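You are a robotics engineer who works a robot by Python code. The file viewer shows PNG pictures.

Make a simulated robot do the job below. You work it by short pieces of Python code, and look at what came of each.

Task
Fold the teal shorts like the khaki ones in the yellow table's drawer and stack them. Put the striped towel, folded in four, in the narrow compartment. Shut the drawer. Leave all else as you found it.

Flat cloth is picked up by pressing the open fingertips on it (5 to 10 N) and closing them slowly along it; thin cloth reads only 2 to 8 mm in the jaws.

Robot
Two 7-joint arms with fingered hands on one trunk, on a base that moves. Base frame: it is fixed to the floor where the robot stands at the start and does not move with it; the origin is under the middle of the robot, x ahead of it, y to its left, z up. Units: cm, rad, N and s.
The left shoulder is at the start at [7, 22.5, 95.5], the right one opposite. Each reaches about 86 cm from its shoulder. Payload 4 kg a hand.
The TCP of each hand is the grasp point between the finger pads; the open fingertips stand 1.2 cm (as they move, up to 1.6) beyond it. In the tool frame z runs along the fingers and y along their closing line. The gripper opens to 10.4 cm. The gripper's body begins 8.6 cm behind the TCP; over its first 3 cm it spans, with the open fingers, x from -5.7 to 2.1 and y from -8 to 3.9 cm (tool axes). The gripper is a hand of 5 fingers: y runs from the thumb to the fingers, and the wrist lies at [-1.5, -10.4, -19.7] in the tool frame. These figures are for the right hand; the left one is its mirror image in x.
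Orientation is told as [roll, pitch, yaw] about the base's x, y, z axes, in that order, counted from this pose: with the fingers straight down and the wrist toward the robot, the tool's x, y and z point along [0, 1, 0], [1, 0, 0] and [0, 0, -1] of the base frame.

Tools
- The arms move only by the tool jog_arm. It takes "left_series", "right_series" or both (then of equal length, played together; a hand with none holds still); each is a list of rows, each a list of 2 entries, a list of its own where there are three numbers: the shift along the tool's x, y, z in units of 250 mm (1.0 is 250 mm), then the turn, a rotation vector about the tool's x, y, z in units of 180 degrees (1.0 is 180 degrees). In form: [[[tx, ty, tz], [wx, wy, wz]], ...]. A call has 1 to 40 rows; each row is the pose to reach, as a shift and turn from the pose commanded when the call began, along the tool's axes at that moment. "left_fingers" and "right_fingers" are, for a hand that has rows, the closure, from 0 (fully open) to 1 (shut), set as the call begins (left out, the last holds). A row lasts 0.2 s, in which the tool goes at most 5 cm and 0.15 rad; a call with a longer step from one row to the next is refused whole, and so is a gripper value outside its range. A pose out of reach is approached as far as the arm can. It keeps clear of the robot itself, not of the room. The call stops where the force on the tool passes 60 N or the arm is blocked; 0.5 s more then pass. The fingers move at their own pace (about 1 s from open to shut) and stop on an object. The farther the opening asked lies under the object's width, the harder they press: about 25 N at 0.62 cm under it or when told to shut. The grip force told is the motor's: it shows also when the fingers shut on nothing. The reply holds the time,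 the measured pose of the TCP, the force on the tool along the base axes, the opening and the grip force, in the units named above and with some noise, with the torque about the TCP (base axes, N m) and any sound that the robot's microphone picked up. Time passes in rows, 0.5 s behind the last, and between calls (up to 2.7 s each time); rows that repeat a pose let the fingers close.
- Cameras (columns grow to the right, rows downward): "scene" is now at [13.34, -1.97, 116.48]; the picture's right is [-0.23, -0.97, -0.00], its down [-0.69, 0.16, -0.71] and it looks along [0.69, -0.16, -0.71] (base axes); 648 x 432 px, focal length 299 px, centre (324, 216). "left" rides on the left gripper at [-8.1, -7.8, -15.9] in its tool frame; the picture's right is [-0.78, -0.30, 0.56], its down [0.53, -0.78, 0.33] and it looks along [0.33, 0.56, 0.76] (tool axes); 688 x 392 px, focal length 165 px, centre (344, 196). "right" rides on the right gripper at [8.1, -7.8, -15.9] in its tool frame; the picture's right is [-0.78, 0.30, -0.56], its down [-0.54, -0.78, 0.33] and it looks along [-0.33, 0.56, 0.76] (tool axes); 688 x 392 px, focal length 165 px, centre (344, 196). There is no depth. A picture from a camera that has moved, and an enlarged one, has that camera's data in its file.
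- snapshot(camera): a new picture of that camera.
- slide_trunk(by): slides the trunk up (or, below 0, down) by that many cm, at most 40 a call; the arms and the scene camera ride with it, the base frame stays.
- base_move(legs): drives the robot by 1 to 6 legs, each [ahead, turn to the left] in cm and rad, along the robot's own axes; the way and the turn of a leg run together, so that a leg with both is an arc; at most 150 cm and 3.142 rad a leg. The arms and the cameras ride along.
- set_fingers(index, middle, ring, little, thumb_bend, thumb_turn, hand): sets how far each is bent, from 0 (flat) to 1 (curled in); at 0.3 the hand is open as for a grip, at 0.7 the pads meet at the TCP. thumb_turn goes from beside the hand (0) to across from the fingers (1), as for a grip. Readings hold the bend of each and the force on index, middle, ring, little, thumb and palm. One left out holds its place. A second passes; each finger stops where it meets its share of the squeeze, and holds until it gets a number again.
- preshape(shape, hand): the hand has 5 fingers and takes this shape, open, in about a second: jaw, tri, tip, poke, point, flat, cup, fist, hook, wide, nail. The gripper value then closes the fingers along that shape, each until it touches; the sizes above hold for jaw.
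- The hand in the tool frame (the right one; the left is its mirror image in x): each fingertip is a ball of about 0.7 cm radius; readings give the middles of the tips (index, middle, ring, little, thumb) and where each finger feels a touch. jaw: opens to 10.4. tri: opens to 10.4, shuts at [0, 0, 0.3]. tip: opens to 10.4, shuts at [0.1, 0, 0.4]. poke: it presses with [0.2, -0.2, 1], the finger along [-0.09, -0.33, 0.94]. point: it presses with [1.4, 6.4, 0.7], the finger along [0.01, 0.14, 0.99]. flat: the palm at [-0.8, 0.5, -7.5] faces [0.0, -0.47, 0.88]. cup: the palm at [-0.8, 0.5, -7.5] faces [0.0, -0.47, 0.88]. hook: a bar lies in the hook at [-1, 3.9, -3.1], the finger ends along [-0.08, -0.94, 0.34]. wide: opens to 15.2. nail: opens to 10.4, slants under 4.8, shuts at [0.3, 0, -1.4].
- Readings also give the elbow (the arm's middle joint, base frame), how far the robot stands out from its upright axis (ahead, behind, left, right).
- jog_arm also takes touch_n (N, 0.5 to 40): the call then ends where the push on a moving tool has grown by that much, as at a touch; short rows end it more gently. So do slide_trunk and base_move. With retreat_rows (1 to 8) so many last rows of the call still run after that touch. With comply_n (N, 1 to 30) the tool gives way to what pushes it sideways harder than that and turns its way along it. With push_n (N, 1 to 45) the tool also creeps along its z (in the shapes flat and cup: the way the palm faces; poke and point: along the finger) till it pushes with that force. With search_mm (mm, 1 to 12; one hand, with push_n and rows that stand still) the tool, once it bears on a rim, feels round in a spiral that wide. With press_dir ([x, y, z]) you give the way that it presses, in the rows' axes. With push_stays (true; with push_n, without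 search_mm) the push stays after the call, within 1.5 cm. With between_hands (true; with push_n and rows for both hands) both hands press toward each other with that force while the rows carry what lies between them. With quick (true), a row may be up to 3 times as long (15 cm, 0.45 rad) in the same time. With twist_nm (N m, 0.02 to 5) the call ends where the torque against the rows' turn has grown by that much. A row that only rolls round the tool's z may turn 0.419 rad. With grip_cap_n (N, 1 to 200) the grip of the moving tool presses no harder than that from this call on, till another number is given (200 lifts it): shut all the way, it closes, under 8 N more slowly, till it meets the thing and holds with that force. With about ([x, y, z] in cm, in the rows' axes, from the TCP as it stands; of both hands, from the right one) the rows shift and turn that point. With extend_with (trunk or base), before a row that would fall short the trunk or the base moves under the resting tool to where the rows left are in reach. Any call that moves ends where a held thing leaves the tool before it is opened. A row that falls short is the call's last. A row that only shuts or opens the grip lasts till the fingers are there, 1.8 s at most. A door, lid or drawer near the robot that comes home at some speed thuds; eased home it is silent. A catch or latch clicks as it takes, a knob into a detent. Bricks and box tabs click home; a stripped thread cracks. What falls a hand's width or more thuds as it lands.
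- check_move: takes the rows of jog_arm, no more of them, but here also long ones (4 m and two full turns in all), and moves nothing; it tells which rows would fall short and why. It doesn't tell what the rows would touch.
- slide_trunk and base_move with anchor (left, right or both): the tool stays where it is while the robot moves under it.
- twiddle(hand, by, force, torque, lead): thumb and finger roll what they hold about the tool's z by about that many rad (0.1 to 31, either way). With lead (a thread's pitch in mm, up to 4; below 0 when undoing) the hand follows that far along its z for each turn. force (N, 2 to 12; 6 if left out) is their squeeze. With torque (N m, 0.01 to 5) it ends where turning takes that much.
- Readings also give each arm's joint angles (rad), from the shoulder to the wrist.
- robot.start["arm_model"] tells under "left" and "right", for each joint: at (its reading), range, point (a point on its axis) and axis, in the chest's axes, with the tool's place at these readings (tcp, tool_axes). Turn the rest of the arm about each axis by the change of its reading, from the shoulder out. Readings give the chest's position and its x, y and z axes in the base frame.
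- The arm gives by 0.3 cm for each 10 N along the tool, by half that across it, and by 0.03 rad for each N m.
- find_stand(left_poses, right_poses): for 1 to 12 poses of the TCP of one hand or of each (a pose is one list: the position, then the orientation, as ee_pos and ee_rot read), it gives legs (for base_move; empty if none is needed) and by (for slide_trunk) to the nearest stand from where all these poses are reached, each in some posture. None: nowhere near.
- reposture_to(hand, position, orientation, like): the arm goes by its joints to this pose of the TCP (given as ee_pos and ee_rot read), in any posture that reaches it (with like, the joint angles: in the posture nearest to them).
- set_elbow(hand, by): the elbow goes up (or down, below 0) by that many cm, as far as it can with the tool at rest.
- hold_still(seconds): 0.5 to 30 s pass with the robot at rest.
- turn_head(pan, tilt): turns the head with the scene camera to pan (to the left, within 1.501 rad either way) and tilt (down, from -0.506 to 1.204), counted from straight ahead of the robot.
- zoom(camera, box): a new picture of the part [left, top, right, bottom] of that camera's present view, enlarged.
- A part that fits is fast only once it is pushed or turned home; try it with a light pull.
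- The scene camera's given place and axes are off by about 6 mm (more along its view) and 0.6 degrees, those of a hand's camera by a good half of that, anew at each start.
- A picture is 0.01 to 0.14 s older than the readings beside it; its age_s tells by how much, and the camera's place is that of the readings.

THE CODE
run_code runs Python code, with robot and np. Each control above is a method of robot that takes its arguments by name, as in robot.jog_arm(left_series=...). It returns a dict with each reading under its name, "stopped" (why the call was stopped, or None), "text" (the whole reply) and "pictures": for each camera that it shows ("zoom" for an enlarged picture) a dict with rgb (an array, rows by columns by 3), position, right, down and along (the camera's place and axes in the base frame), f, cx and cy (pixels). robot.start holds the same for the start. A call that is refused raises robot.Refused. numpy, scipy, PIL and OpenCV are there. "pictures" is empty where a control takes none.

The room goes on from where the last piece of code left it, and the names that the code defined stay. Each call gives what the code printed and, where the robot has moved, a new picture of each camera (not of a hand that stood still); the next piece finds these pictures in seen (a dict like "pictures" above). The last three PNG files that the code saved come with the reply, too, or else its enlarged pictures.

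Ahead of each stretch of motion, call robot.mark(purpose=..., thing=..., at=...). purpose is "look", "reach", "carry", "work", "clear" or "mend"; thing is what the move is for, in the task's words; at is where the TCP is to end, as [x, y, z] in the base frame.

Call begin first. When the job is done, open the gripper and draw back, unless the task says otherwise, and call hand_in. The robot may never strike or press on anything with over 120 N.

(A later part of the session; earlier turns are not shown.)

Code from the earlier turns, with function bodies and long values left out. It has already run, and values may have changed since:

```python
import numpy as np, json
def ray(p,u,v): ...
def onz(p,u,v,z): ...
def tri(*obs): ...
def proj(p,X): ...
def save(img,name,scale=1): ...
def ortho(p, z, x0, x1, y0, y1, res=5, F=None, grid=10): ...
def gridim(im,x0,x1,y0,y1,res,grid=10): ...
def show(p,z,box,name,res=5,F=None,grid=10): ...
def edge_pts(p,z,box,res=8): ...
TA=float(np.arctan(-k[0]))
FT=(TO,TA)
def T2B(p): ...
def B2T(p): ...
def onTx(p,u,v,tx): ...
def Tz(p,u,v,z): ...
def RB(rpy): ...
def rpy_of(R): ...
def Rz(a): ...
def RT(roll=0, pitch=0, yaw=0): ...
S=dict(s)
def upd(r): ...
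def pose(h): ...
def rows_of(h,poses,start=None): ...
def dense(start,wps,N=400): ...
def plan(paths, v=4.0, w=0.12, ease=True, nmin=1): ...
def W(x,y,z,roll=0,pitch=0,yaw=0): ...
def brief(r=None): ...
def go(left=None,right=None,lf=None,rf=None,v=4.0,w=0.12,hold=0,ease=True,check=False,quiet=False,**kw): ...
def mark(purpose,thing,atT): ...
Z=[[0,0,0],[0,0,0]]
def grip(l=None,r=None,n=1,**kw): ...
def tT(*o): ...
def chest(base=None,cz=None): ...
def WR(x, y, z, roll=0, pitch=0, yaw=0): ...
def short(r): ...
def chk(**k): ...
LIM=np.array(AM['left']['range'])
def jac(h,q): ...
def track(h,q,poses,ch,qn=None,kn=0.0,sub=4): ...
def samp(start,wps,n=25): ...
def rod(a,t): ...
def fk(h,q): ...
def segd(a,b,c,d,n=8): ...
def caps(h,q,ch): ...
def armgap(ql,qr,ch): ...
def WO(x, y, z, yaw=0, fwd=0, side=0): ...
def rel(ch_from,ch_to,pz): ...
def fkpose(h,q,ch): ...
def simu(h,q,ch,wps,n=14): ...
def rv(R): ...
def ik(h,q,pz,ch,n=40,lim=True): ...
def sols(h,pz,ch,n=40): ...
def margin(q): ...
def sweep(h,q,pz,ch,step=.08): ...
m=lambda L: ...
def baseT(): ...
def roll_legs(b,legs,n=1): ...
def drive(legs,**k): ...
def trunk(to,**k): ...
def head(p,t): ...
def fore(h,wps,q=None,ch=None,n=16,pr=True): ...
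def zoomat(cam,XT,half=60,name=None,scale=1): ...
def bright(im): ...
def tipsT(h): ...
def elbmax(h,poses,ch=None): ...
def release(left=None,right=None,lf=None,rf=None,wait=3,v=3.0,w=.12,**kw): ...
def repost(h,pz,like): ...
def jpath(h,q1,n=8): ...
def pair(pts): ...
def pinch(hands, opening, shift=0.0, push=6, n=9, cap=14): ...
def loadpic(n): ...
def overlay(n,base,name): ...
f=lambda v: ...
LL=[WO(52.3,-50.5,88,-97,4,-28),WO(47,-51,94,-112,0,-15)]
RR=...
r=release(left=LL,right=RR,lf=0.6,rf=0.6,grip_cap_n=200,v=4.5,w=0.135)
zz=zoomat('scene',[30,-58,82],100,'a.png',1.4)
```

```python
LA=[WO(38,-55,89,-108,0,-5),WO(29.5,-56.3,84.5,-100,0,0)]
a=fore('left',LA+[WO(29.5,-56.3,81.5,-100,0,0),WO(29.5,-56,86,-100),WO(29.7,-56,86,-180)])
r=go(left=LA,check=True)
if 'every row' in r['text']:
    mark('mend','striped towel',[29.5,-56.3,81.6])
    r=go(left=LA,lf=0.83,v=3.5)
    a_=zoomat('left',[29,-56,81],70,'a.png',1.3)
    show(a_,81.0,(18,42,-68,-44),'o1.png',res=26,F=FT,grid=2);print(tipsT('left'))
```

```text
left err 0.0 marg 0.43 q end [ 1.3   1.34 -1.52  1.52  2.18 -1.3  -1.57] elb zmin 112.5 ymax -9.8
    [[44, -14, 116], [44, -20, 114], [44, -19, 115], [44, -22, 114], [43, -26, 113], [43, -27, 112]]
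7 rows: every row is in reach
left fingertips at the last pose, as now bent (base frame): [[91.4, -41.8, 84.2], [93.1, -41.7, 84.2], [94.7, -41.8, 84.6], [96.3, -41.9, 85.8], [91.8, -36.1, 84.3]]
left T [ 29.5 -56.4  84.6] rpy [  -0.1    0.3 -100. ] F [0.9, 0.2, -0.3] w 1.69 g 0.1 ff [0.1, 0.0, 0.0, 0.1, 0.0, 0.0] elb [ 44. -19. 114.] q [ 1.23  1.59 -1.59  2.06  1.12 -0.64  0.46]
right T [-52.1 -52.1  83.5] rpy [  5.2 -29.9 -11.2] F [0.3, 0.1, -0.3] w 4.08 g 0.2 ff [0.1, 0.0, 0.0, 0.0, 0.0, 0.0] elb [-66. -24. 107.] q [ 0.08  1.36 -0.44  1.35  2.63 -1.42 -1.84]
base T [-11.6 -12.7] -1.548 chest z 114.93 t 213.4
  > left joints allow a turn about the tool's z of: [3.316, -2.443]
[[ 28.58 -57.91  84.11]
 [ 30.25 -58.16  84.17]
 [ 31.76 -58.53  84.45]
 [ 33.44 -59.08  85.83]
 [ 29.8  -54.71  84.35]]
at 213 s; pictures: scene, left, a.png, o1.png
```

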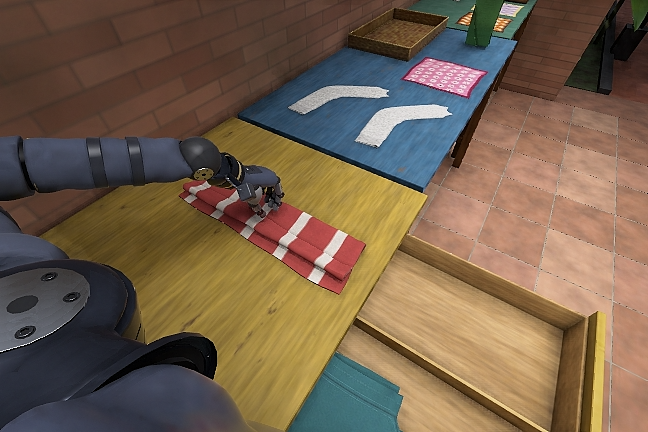

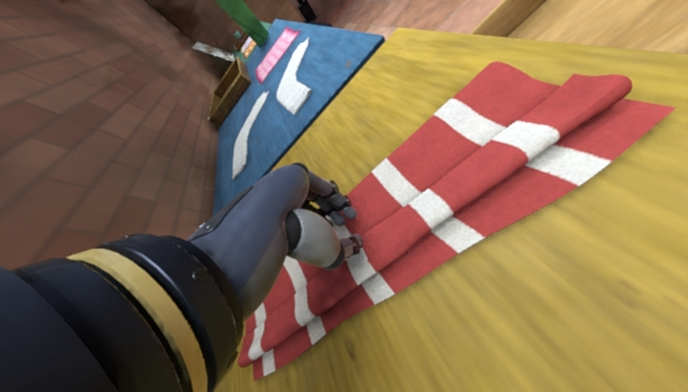

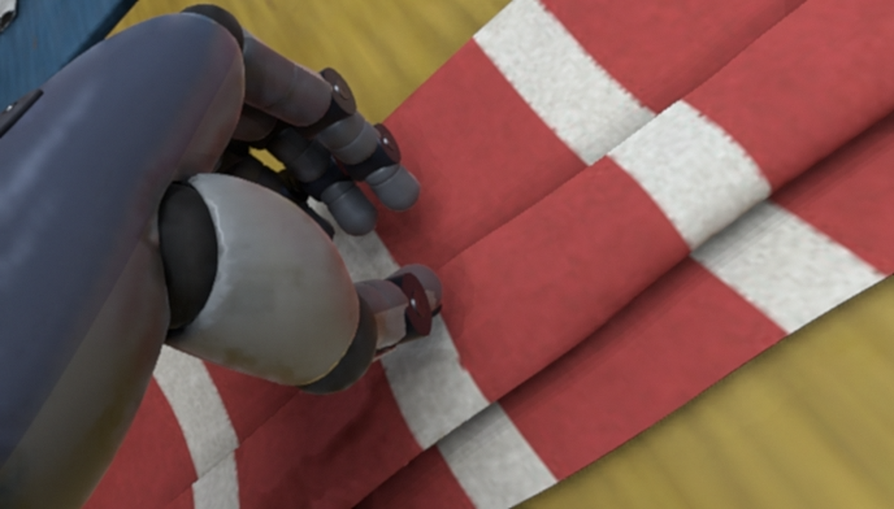

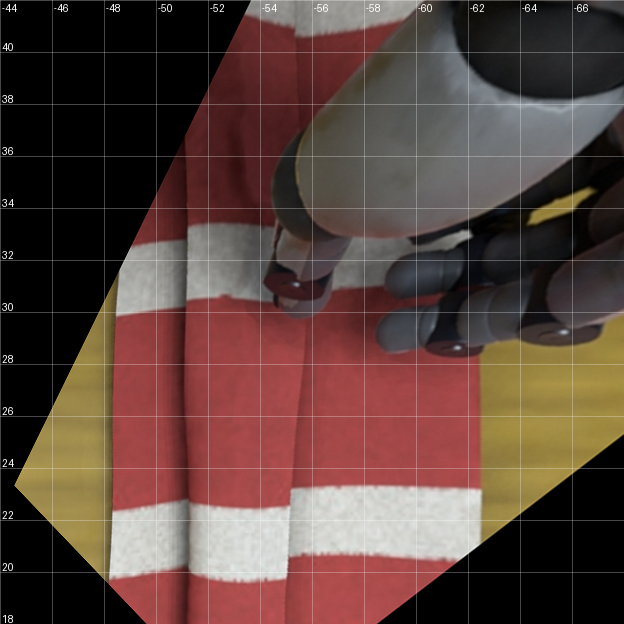

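```python
r=go(left=[WO(29.5,-56.4,82.8,-100,0,-2),WO(29.5,-56.4,80.8,-100,0,-2)],v=0.7,ease=False,touch_n=3,quiet=True);print(r['stopped'])
r=upd(robot.jog_arm(left_series=[Z]*3,push_n=6));brief(r)
r=upd(robot.set_fingers(hand='left',thumb_bend=0.22));brief(r);print(tipsT('left'))
a_=zoomat('left',[29,-54,81],110,'a.png',1.3)
```

```text
stopped in row 6 (left hand): the force on the tool changed by as much as was asked; the commanded pose now lies on the row's line, as far along as the tool got
left T [ 29.3 -56.3  82.1] rpy [ 1.000e-01 -2.200e+00 -1.003e+02] F [1.8, 0.7, 4.4] w 1.75 g 0.1 ff [0.0, 0.0, 0.0, 0.1, 0.0, 0.0] elb [ 44. -20. 114.] q [ 1.16  1.58 -1.63  2.04  0.96 -0.53  0.58]
right T [-52.1 -52.1  83.5] rpy [  5.2 -29.9 -11.2] F [0.2, 1.0, 0.1] w 4.08 g 0.0 ff [0.0, 0.0, 0.0, 0.0, 0.1, 0.0] elb [-66. -24. 107.] q [ 0.08  1.36 -0.44  1.35  2.63 -1.42 -1.85]
base T [-11.6 -12.7] -1.548 chest z 114.93 t 216.2
  > left joints allow a turn about the tool's z of: [0.0, -2.443]
left T [ 29.5 -56.4  81.9] rpy [ 1.000e-01 -2.200e+00 -1.003e+02] F [0.0, -0.3, 3.0] w 6.53 g 0.0 ff [0.0, 0.0, 0.0, 0.0, 0.0, 0.0] elb [ 44. -20. 114.] q [ 1.16  1.58 -1.63  2.04  0.96 -0.52  0.58]
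right T [-52.1 -52.1  83.5] rpy [  5.2 -29.9 -11.2] F [-0.1, 0.1, -0.3] w 4.08 g 0.0 ff [0.1, 0.0, 0.0, 0.1, 0.1, 0.0] elb [-66. -24. 107.] q [ 0.08  1.36 -0.43  1.35  2.63 -1.42 -1.84]
base T [-11.6 -12.7] -1.548 chest z 114.93 t 217.5
[[ 28.6  -57.85  81.46]
 [ 30.37 -58.13  81.56]
 [ 31.78 -58.47  81.82]
 [ 33.46 -58.96  83.21]
 [ 31.27 -50.28  81.75]]
at 217 s; pictures: scene, left, a.png
```

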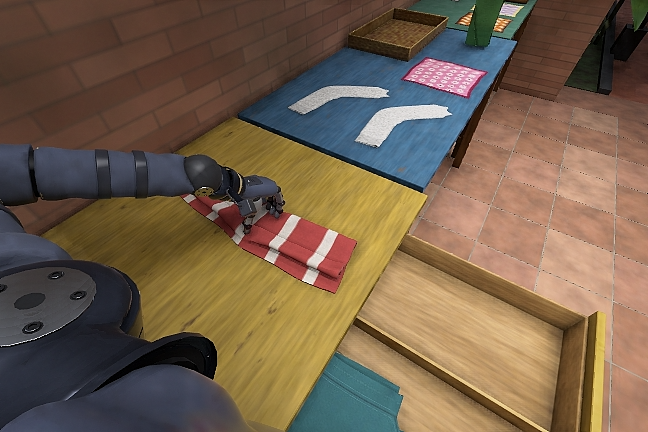

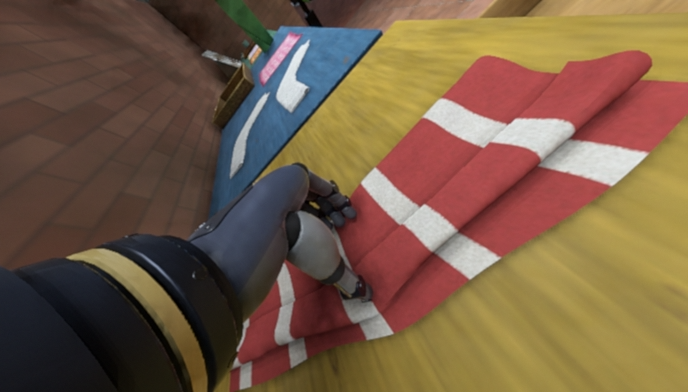

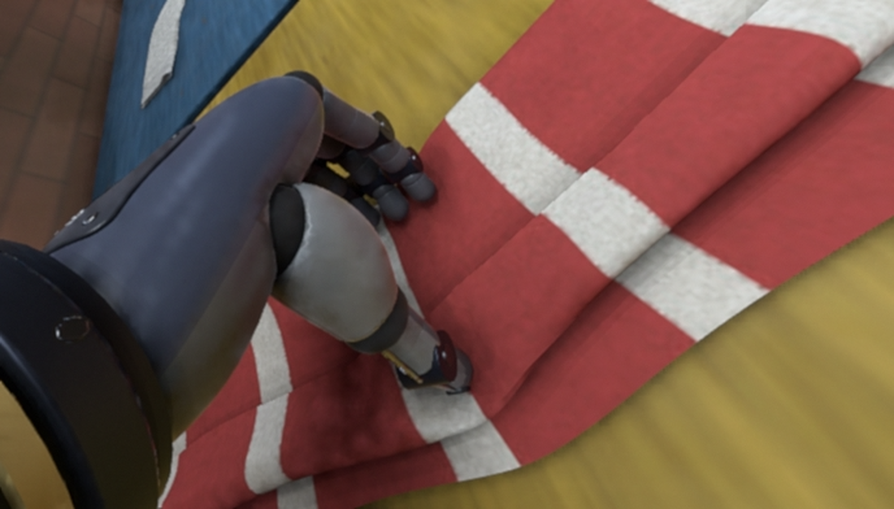

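```python
import inspect
print(pose('left'))
print(tipsT('left'))
print(S.keys())
```

```text
(array([ 91.94, -39.02,  81.89]), array([[ 0.99981989,  0.01878093,  0.00273247],
       [ 0.01887315, -0.99906308, -0.03894556],
       [ 0.00199848,  0.03899011, -0.9992376 ]]))
[[ 28.6  -57.85  81.46]
 [ 30.37 -58.13  81.56]
 [ 31.78 -58.47  81.82]
 [ 33.46 -58.96  83.21]
 [ 31.27 -50.28  81.75]]
dict_keys(['stopped', 'text', 'time', 'left_ee_pos', 'left_ee_rot', 'left_ft_force', 'left_torque', 'left_gripper_width', 'left_grasp_force', 'left_shape', 'left_bend', 'left_finger forces', 'left_fingertips', 'left_joint angles', 'left_elbow', 'right_ee_pos', 'right_ee_rot', 'right_ft_force', 'right_torque', 'right_gripper_width', 'right_grasp_force', 'right_shape', 'right_bend', 'right_finger forces', 'right_fingertips', 'right_joint angles', 'right_elbow', 'trunk travel left (down, up)', 'robot x, y, heading', 'stands out', 'chest position', 'chest axes', 'head pan, tilt', 'pictures', 'arm_model', "right joints allow a turn about the tool's z of", 'left_mean force', 'right_mean force', 'right_touch', 'stopped in row 9 (right hand)', 'stopped in row 7 (right hand)', "left joints allow a turn about the tool's z of", 'stopped in row 9 (left hand)', 'left_touch', 'stopped in row 7 (left hand)', 'stopped in row 4 (right hand)', 'stopped in row 8 (right hand)', 'stopped in row 6 (left hand)'])
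at 217 s; pictures: none, as the robot has not moved
```

```python
brief()
p=robot.snapshot(camera='scene')['pictures']['scene']
save(bright(p['rgb']),'a.png',1.6)
z=zoomat('scene',[30,-55,81],70,'b.png',1.5)
pl=robot.snapshot(camera='left')['pictures']['left']
save(bright(pl['rgb']),'c.png',1.6)
print(B2T(p['position']),B2T(pl['position']))
```

```text
left T [ 29.5 -56.4  81.9] rpy [ 1.000e-01 -2.200e+00 -1.003e+02] F [0.0, -0.3, 3.0] w 6.53 g 0.0 ff [0.0, 0.0, 0.0, 0.0, 0.0, 0.0] elb [ 44. -20. 114.] q [ 1.16  1.58 -1.63  2.04  0.96 -0.52  0.58]
right T [-52.1 -52.1  83.5] rpy [  5.2 -29.9 -11.2] F [-0.1, 0.1, -0.3] w 4.08 g 0.0 ff [0.1, 0.0, 0.0, 0.1, 0.1, 0.0] elb [-66. -24. 107.] q [ 0.08  1.36 -0.43  1.35  2.63 -1.42 -1.84]
base T [-11.6 -12.7] -1.548 chest z 114.93 t 217.5
[ -7.00168216 -24.53942757 135.43      ] [ 22.91386547 -46.58850488  97.43      ]
at 217 s; pictures: a.png, b.png, c.png
```

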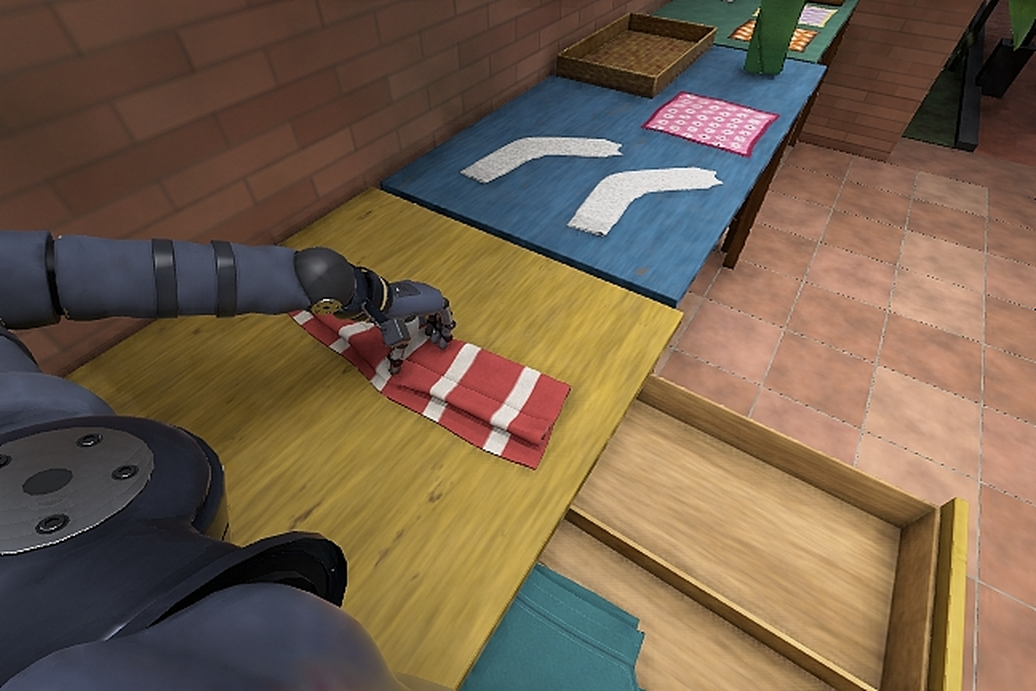

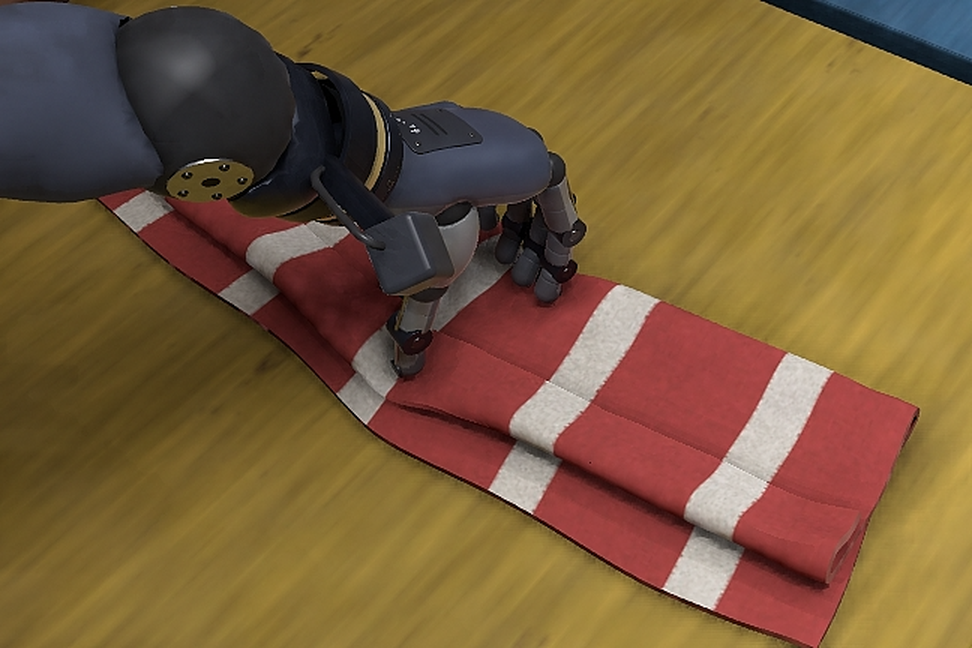

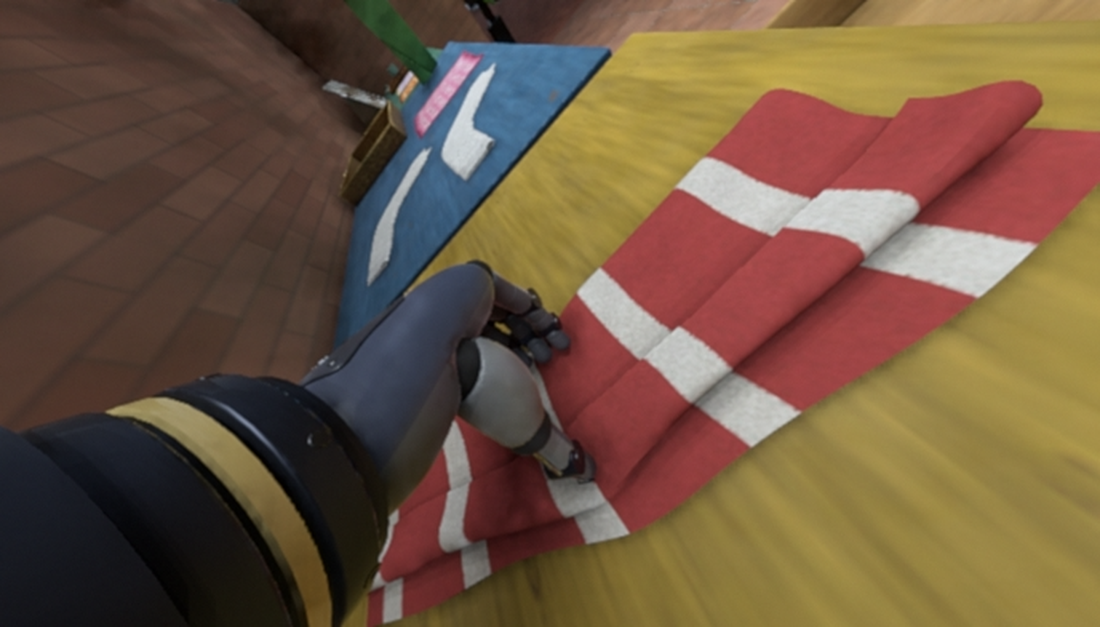

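```python
z=zoomat('scene',[6,-55,81],28,'a.png',1.6)
z2=zoomat('left',[7,-54,81],50,'b.png',1.5)
show(p,80.8,(-5,65,-75,-35),'c.png',res=14,F=FT,grid=5)
```

```text
at 217 s; pictures: a.png, b.png, c.png
```

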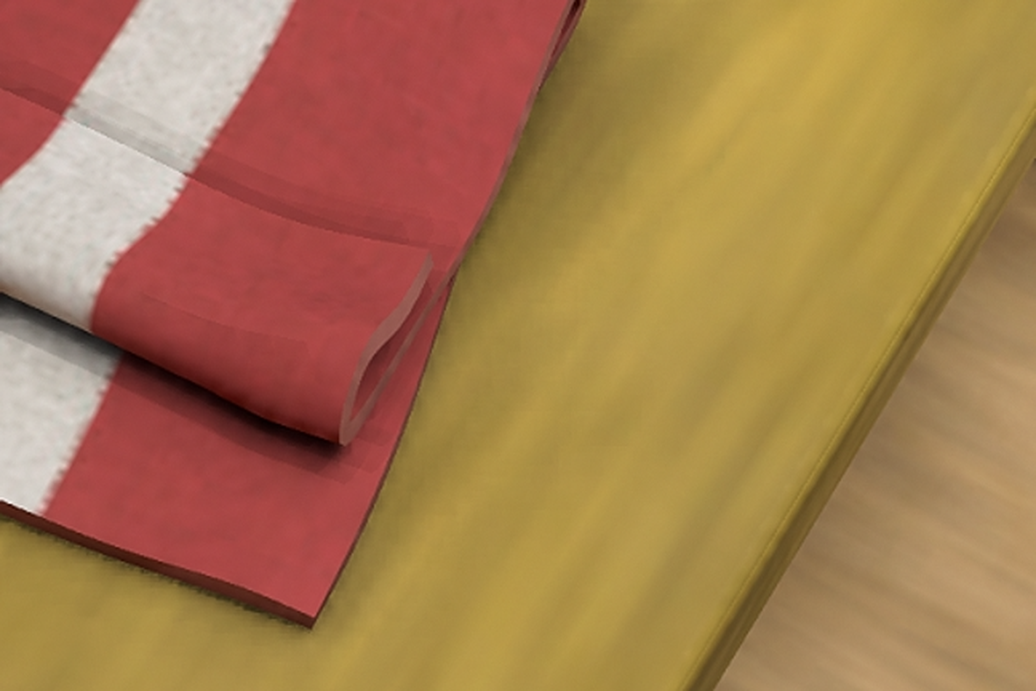

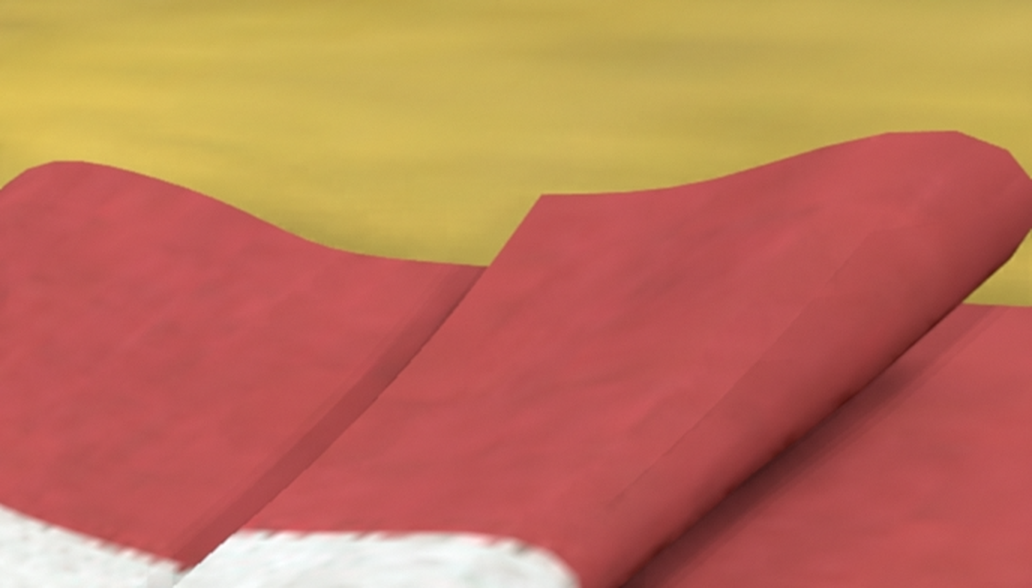

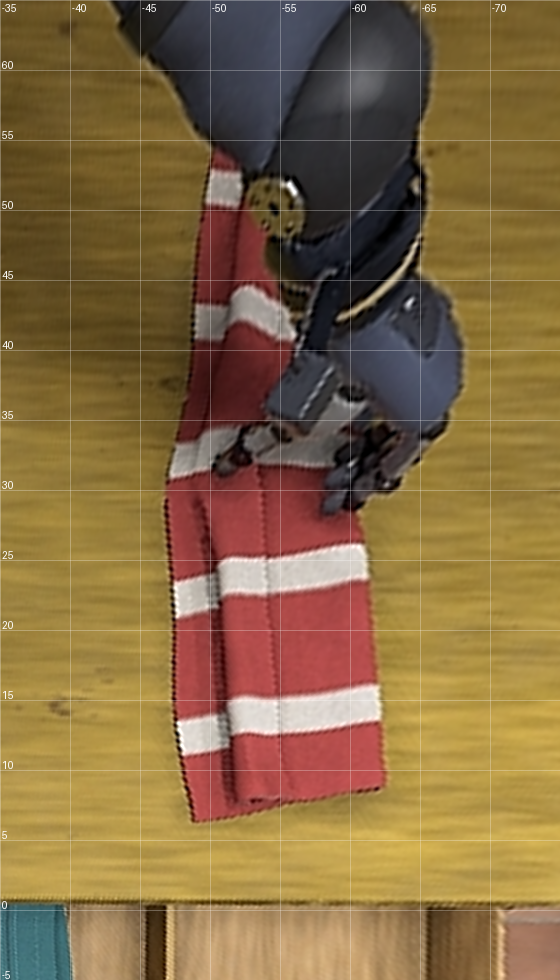

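```python
def pp(x):
    if isinstance(x,tuple): return (B2T(x[0]).round(1).tolist(),np.degrees(rpy_of(Rz(-TA)@x[1])).round(0).tolist())
    return [pp(a) for a in x]
for n in ['LF','RF','LF1','RF1','LF2','RF2','L3','R3']:
    try: print(n,pp(globals()[n]))
    except Exception as e: print(n,globals()[n])
print(LIM)
print(S['trunk travel left (down, up)'])
```

```text
LF [([51.5, -76.7, 81.3], [15.0, -3.0, -78.0]), ([51.5, -71.0, 88.0], [11.0, -6.0, -82.0]), ([51.5, -63.0, 92.0], [8.0, -12.0, -88.0]), ([51.5, -55.0, 89.0], [7.0, -22.0, -94.0]), ([51.5, -50.5, 84.0], [9.0, -29.0, -99.0])]
RF [([7.4, -76.0, 81.3], [0.0, 0.0, -82.0]), ([7.4, -70.5, 88.0], [-0.0, -4.0, -85.0]), ([7.4, -62.5, 92.0], [-0.0, -12.0, -88.0]), ([7.4, -54.5, 89.0], [-0.0, -22.0, -90.0]), ([7.4, -49.5, 84.0], [1.0, -30.0, -92.0])]
LF1 [([51.8, -72.0, 86.5], [11.0, -6.0, -82.0]), ([51.8, -64.5, 91.5], [8.0, -11.0, -87.0])]
RF1 [([7.5, -71.4, 86.5], [-0.0, -4.0, -85.0]), ([7.5, -63.8, 91.5], [-0.0, -11.0, -88.0])]
LF2 [([52.3, -57.0, 88.8], [5.0, -21.0, -91.0]), ([52.3, -53.0, 84.3], [7.0, -30.0, -96.0])]
RF2 [([7.1, -56.3, 88.8], [-1.0, -21.0, -87.0]), ([7.1, -52.2, 84.3], [-2.0, -29.0, -85.0])]
L3 [([-4.9, -17.3, 72.5], [20.0, 1.0, -92.0])]
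R3 [([-20.0, -17.1, 72.4], [12.0, -8.0, -57.0])]
[[-1.15192  2.96706]
 [-0.40143  2.56563]
 [-2.56563  2.56563]
 [ 0.03491  2.51327]
 [-2.86234  2.86234]
 [-2.00713  2.00713]
 [-3.00197  3.00197]]
[-64.5, 29.5]
at 217 s; pictures: none, as the robot has not moved
```

```python
Lh=[W(31,-56.6,86,0,-2,-99),W(42,-59.5,89,4,0,-92),W(49,-61,87,6,0,-88)]
Rh=[W(-42,-55,90,4,-24,-22),W(-12,-61,93,2,-8,-62),W(11,-61.5,87,0,0,-85)]
go(left=Lh,right=Rh,check=True)
XL=fore('left',Lh);XR=fore('right',Rh)
ch=chest()
print('gap',min(armgap(a[0],b[0],ch) for a,b in zip(XL,XR)))
Ll=[W(49,-61,81.3,6,0,-88),W(49,-58,88,6,0,-88),W(49,-51,97,6,0,-90),W(49,-56,90,6,6,-88),W(49,-63,82,6,12,-86)]
Rl=[W(11,-61,81.3,0,0,-85),W(11,-58,88,0,0,-86),W(11,-51,97,0,0,-88),W(11,-56,90,0,6,-88),W(11,-63,82,0,12,-88)]
XL2=fore('left',Ll,q=XL[-1][0],n=24);XR2=fore('right',Rl,q=XR[-1][0],n=24)
print('gap',min(armgap(a[0],b[0],ch) for a,b in zip(XL2,XR2)))
go(left=Lh+Ll,right=Rh+Rl,check=True,v=8,w=.25)
```

```text
19 rows: every row is in reach
left fingertips at the last pose, as now bent (base frame): [[111.8, -41.3, 86.5], [113.4, -40.8, 86.6], [115.0, -40.6, 87.1], [116.5, -40.4, 88.6], [111.2, -33.3, 87.1]]
right fingertips at the last pose, as now bent (base frame): [[76.3, -50.2, 86.6], [74.6, -50.7, 86.6], [73.1, -51.1, 87.0], [71.8, -51.8, 88.2], [74.1, -44.9, 86.7]]
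left err 0.0 marg 0.46 q end [ 1.26  1.55 -1.51  1.51  1.47 -0.68 -0.01] elb zmin 114.2 ymax -17.8
    [[44, -18, 115], [44, -18, 115], [44, -18, 115], [44, -19, 115], [44, -20, 114], [44, -21, 114]]
right err 0.0 marg 0.07 q end [ 0.96 -0.33 -1.19  1.31  0.19 -1.69  1.19] elb zmin 95.9 ymax -22.9
    [[-67, -23, 114], [-65, -27, 106], [-53, -40, 97], [-38, -47, 96], [-25, -47, 97], [-21, -45, 98]]
gap 14.653829685968411
left err 0.0 marg 0.68 q end [ 1.22  1.33 -1.49  1.25  1.48 -0.86 -0.04] elb zmin 111.7 ymax -10.1
    [[44, -21, 114], [44, -15, 116], [43, -10, 117], [44, -15, 116], [44, -22, 114], [43, -27, 112]]
right err 0.0 marg 0.0 q end [ 1.16 -0.33 -1.41  1.02  0.67 -1.49  1.31] elb zmin 95.8 ymax -44.1
    [[-21, -44, 96], [-19, -45, 98], [-19, -49, 108], [-21, -49, 106], [-21, -49, 104], [-20, -48, 103]]
gap 10.909517012641796
16 rows: every row is in reach
left fingertips at the last pose, as now bent (base frame): [[112.3, -43.1, 81.1], [113.9, -42.6, 81.3], [115.5, -42.4, 81.8], [117.0, -42.5, 83.1], [111.4, -35.4, 83.4]]
right fingertips at the last pose, as now bent (base frame): [[76.4, -51.6, 81.0], [74.7, -52.0, 81.0], [73.2, -52.4, 81.4], [71.9, -53.3, 82.5], [74.5, -46.3, 82.3]]
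at 217 s; pictures: scene
```

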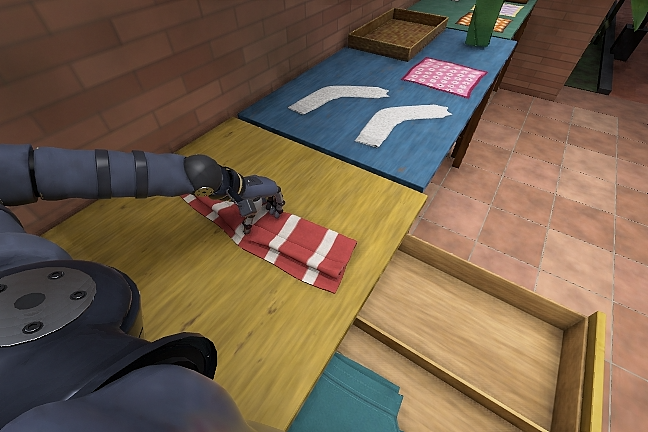

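```python
Rh=[W(-42,-55,90,4,-24,-22),W(-12,-61,93,2,-8,-60),W(10.5,-61.5,87,0,0,-80)]
mark('mend','striped towel',[49,-61,81.3])
r=go(left=Lh,right=Rh,lf=0.52,rf=0.52,v=4.6,w=.14)
P=r['pictures']
show(P['scene'],80.8,(-5,65,-75,-35),'a.png',res=14,F=FT,grid=5)
show(P['left'],80.8,(25,65,-75,-35),'b.png',res=16,F=FT,grid=5)
show(P['right'],80.8,(-5,35,-75,-35),'c.png',res=16,F=FT,grid=5)
print(tipsT('left'),tipsT('right'))
```

```text
left T [ 48.9 -60.8  86.9] rpy [  5.8   0.3 -87.8] F [0.3, -0.9, 0.2] w 4.96 g 0.1 ff [0.1, 0.0, 0.0, 0.0, 0.0, 0.1] elb [ 44. -20. 114.] q [ 1.21  1.55 -1.45  1.52  1.48 -0.68 -0.  ]
right T [ 10.7 -61.5  87.1] rpy [  0.   -0.1 -80. ] F [0.1, 0.2, -0.2] w 4.84 g 0.1 ff [0.0, 0.0, 0.0, 0.0, 0.0, 0.0] elb [-23. -49. 101.] q [ 1.13 -0.25 -1.37  1.36  0.44 -1.6   1.29]
base T [-11.6 -12.7] -1.548 chest z 114.9 t 221.5
  > left joints allow a turn about the tool's z of: [1.571, -3.142]
  > right joints allow a turn about the tool's z of: [0.175, -2.094]
Traceback (most recent call last):
  File "code93", line 5, in <module>
    show(P['scene'],80.8,(-5,65,-75,-35),'a.png',res=14,F=FT,grid=5)
         ~^^^^^^^^^
KeyError: 'scene'
at 221 s; pictures: scene, right, left
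```

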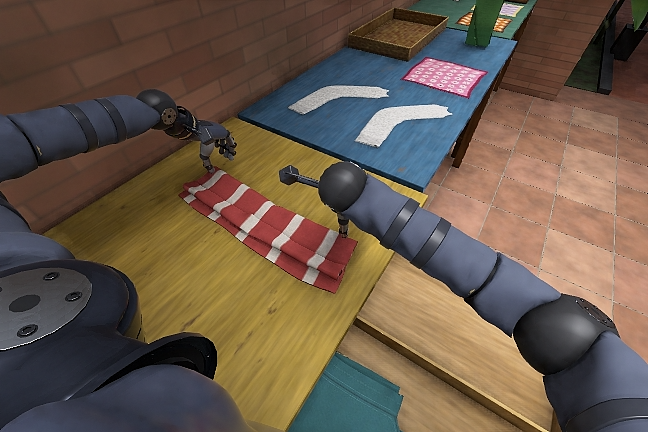

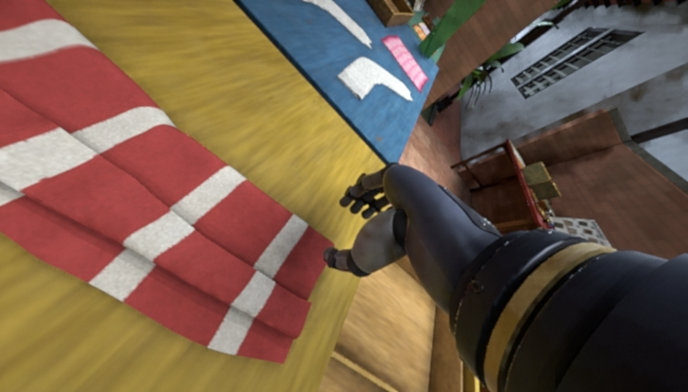

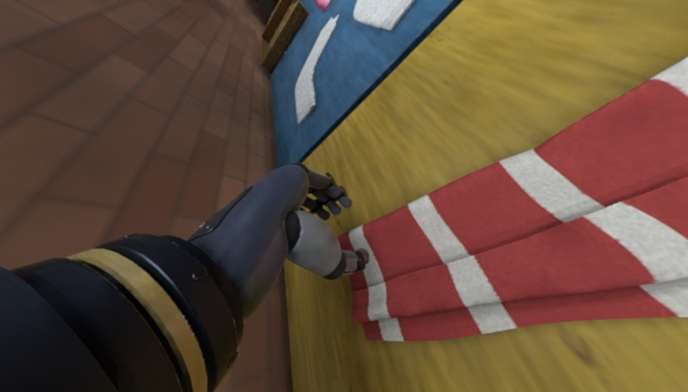

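```python
P=seen
show(P['scene'],81.0,(-5,65,-75,-35),'a.png',res=14,F=FT,grid=5)
show(P['left'],81.0,(25,65,-75,-35),'b.png',res=16,F=FT,grid=5)
show(P['right'],81.0,(-5,35,-75,-35),'c.png',res=16,F=FT,grid=5)
print(tipsT('left'),tipsT('right'))
```

```text
[[ 48.5  -63.89  86.4 ]
 [ 50.17 -63.95  86.54]
 [ 51.7  -63.89  87.15]
 [ 53.01 -64.15  88.5 ]
 [ 48.86 -57.47  86.6 ]] [[ 11.84 -64.5   86.68]
 [ 10.2  -64.85  86.61]
 [  8.57 -65.15  87.12]
 [  7.19 -65.74  88.31]
 [ 10.1  -58.3   86.84]]
at 221 s; pictures: a.png, b.png, c.png
```

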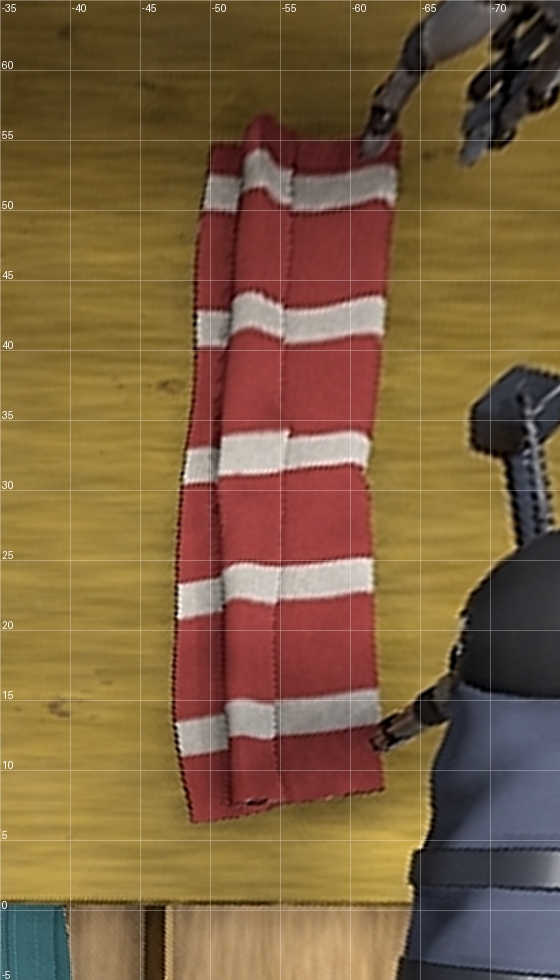

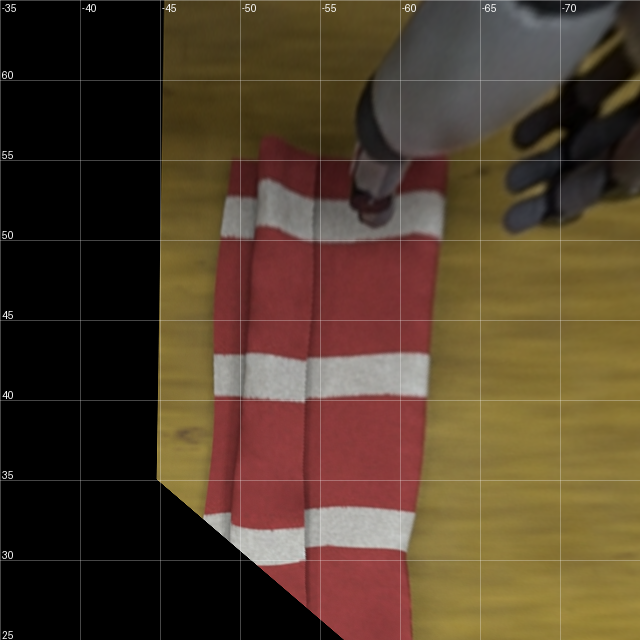

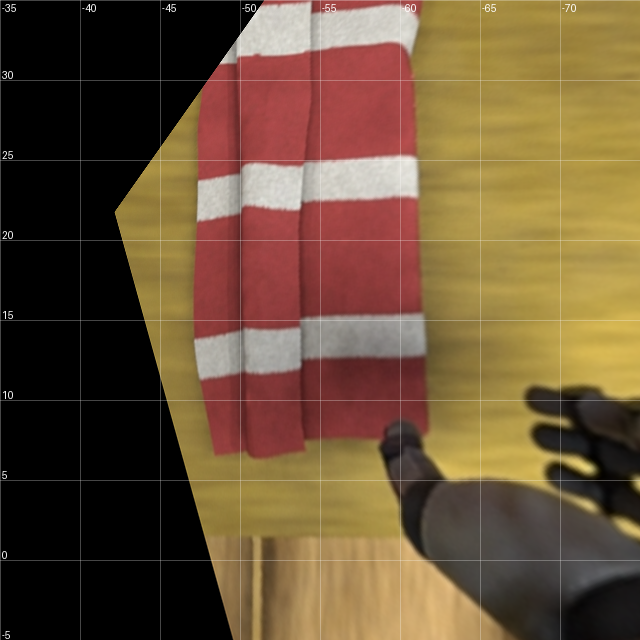

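```python
mark('reach','striped towel',[49.5,-62.3,81.4])
r=go(left=[W(49.5,-62.3,81.6,3,0,-89)],right=[W(12.3,-61.4,81.6,0,0,-81)],v=2.5,quiet=True)
brief(r)
r=pinch(['left','right'],0.52,shift=-1.5,push=6,n=11)
```

```text
left T [ 49.6 -62.5  81.6] rpy [  3.4  -0.5 -88.6] F [0.1, -0.7, 1.7] w 4.96 g 0.0 ff [0.0, 0.1, 0.0, 0.1, 0.0, 0.0] elb [ 44. -23. 113.] q [ 1.13  1.45 -1.5   1.35  1.65 -0.55 -0.16]
right T [ 12.2 -61.3  81.7] rpy [ -0.1   0.1 -80.7] F [0.3, -0.9, 3.0] w 4.84 g 0.2 ff [0.1, 0.0, 0.0, 0.1, 0.1, 0.0] elb [-22. -48. 102.] q [ 1.14 -0.29 -1.54  1.22  0.5  -1.45  1.41]
base T [-11.6 -12.7] -1.548 chest z 114.91 t 222.7
  > left joints allow a turn about the tool's z of: [0.0, 0.0]
  > right joints allow a turn about the tool's z of: [0.0, -1.92]
left T [ 49.7 -61.   81.5] rpy [  3.4  -0.3 -88.5] F [-0.4, 0.2, 7.1] w 0.6 g 6.8 ff [0.0, 0.1, 0.0, 0.0, 0.0, 0.0] elb [ 44. -22. 113.] q [ 1.11  1.49 -1.51  1.39  1.64 -0.52 -0.16]
right T [ 11.9 -59.8  81.7] rpy [  0.2   0.2 -80.7] F [-0.1, -1.7, 5.3] w 0.01 g 6.5 ff [0.1, 0.0, 0.0, 0.0, 0.0, 0.1] elb [-22. -48. 102.] q [ 1.13 -0.28 -1.54  1.28  0.48 -1.49  1.44]
base T [-11.6 -12.7] -1.548 chest z 114.93 t 226.4
  > left joints allow a turn about the tool's z of: [0.0, 0.0]
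  > right joints allow a turn about the tool's z of: [0.0, -1.92]
left [[48.97, -61.03, 81.16], [50.73, -61.07, 81.25], [52.37, -61.03, 81.66], [53.9, -61.19, 82.94], [49.77, -58.37, 81.27]]
right [[12.56, -59.92, 81.25], [10.91, -60.37, 81.22], [9.26, -60.22, 81.58], [7.73, -60.59, 82.85], [11.72, -58.34, 81.34]]
at 226 s; pictures: scene, right, left
```

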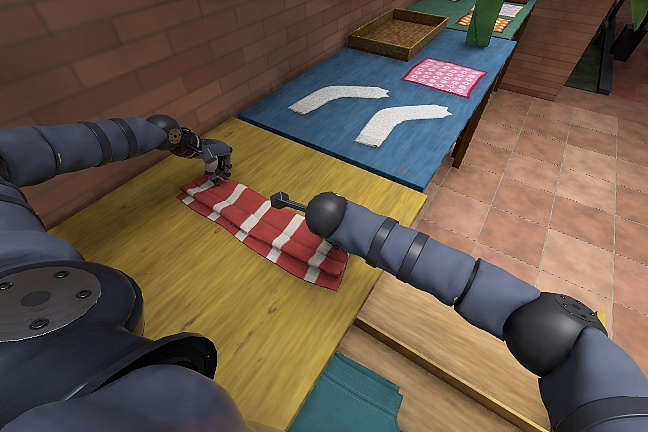

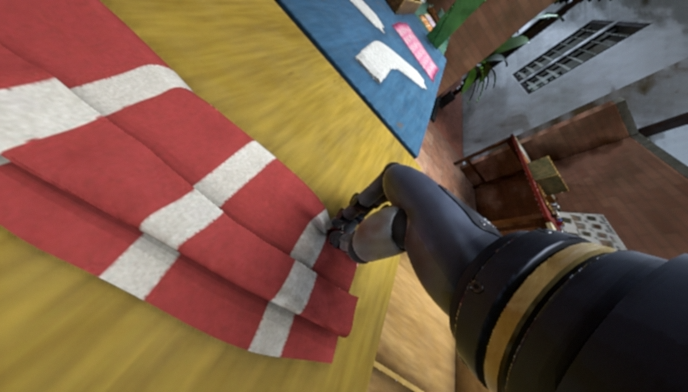

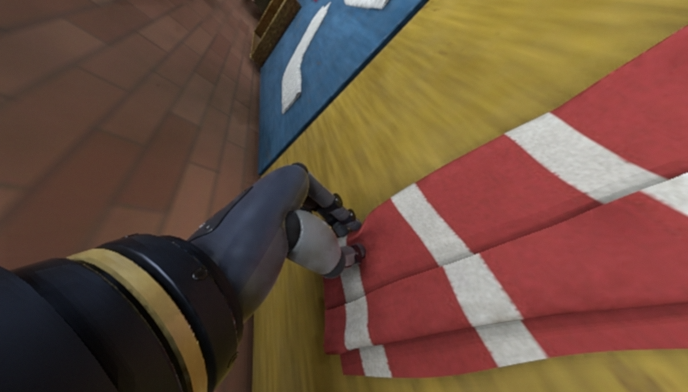

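```python
z=zoomat('right',[11.8,-59.5,81.3],40,'a.png',1.4)
z2=zoomat('left',[49.7,-60,81.3],40,'b.png',1.4)
```

```text
at 227 s; pictures: a.png, b.png
```

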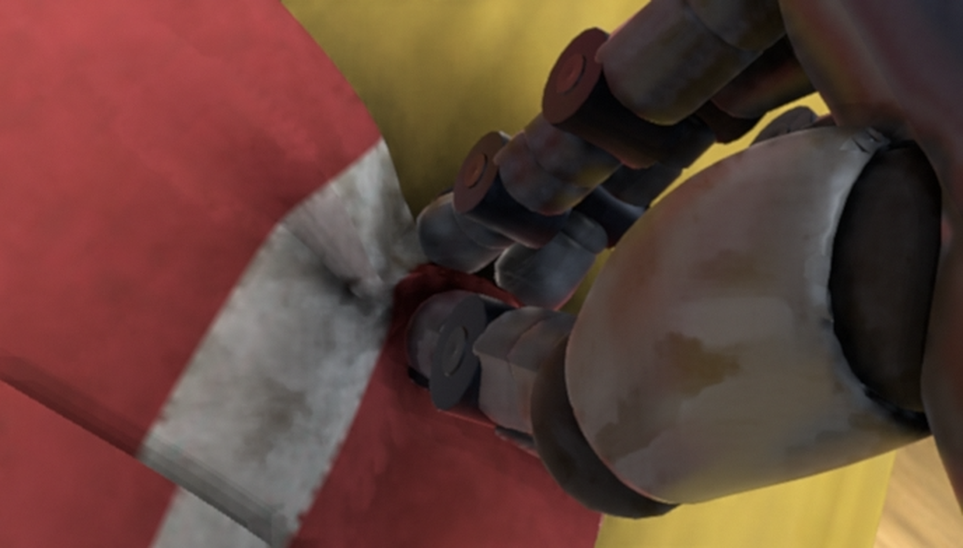

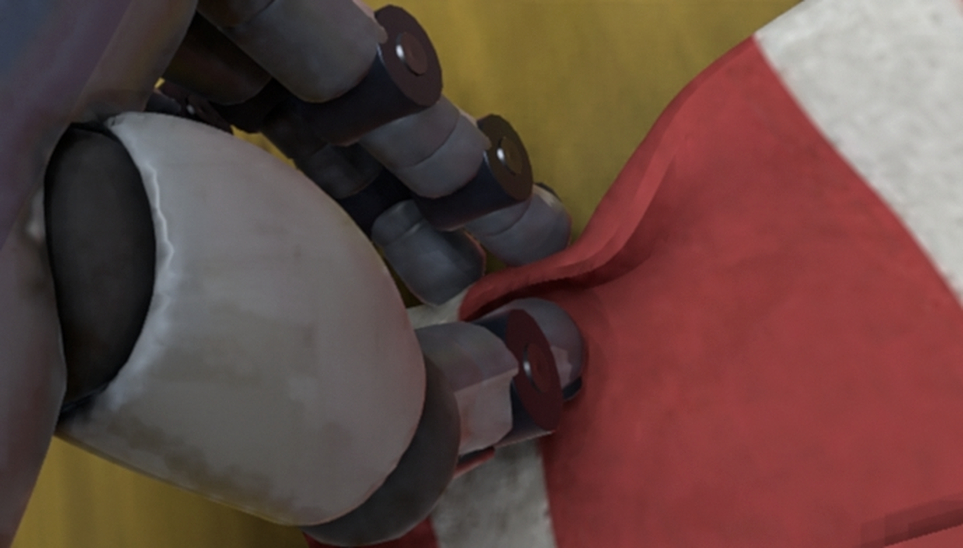

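```python
mark('mend','striped towel',[49.9,-52,97])
Ll=[W(49.8,-58.5,87,3,0,-88.5),W(49.9,-54.5,92.5,3,0,-88.5),W(49.9,-52,97,3,0,-88.5)]
Rl=[W(11.8,-57.6,87,0,0,-81),W(11.7,-54,92.5,0,0,-81),W(11.7,-51.7,97,0,0,-81)]
r=go(left=Ll,right=Rl,check=True)
if 'every row' in r['text']:
    r=go(left=Ll,right=Rl,v=2.5,grip_cap_n=12)
    zoomat('scene',[30,-52,88],80,'a.png',1.5)
```

```text
7 rows: every row is in reach
left fingertips at the last pose, as now bent (base frame): [[110.5, -30.5, 96.4], [112.2, -30.5, 96.3], [113.7, -30.0, 96.8], [115.3, -29.9, 98.1], [110.8, -28.7, 96.4]]
right fingertips at the last pose, as now bent (base frame): [[74.4, -38.0, 96.2], [72.8, -38.7, 96.2], [71.2, -38.9, 96.5], [69.7, -39.6, 97.8], [73.2, -36.7, 96.3]]
left T [ 50.  -51.8  96.6] rpy [  3.1   0.2 -88.5] F [-0.4, 0.8, -1.4] w 0.0 g 11.8 ff [0.0, 0.0, 0.0, 0.2, 0.0, 0.1] elb [ 43. -11. 118.] q [ 1.25  1.86 -1.3   1.71  1.71 -0.88 -0.18]
right T [ 11.8 -51.8  96.7] rpy [ -0.4  -0.1 -81.2] F [0.5, -0.5, -0.7] w 0.01 g 12.3 ff [0.0, 0.0, 0.0, 0.0, 0.0, 0.1] elb [-21. -51. 116.] q [ 1.6  -0.32 -1.55  1.58  0.96 -1.71  1.73]
base T [-11.6 -12.7] -1.548 chest z 114.98 t 229.1
  > left joints allow a turn about the tool's z of: [1.745, -1.92]
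  > right joints allow a turn about the tool's z of: [0.175, -2.443]
at 229 s; pictures: scene, right, left, a.png
```

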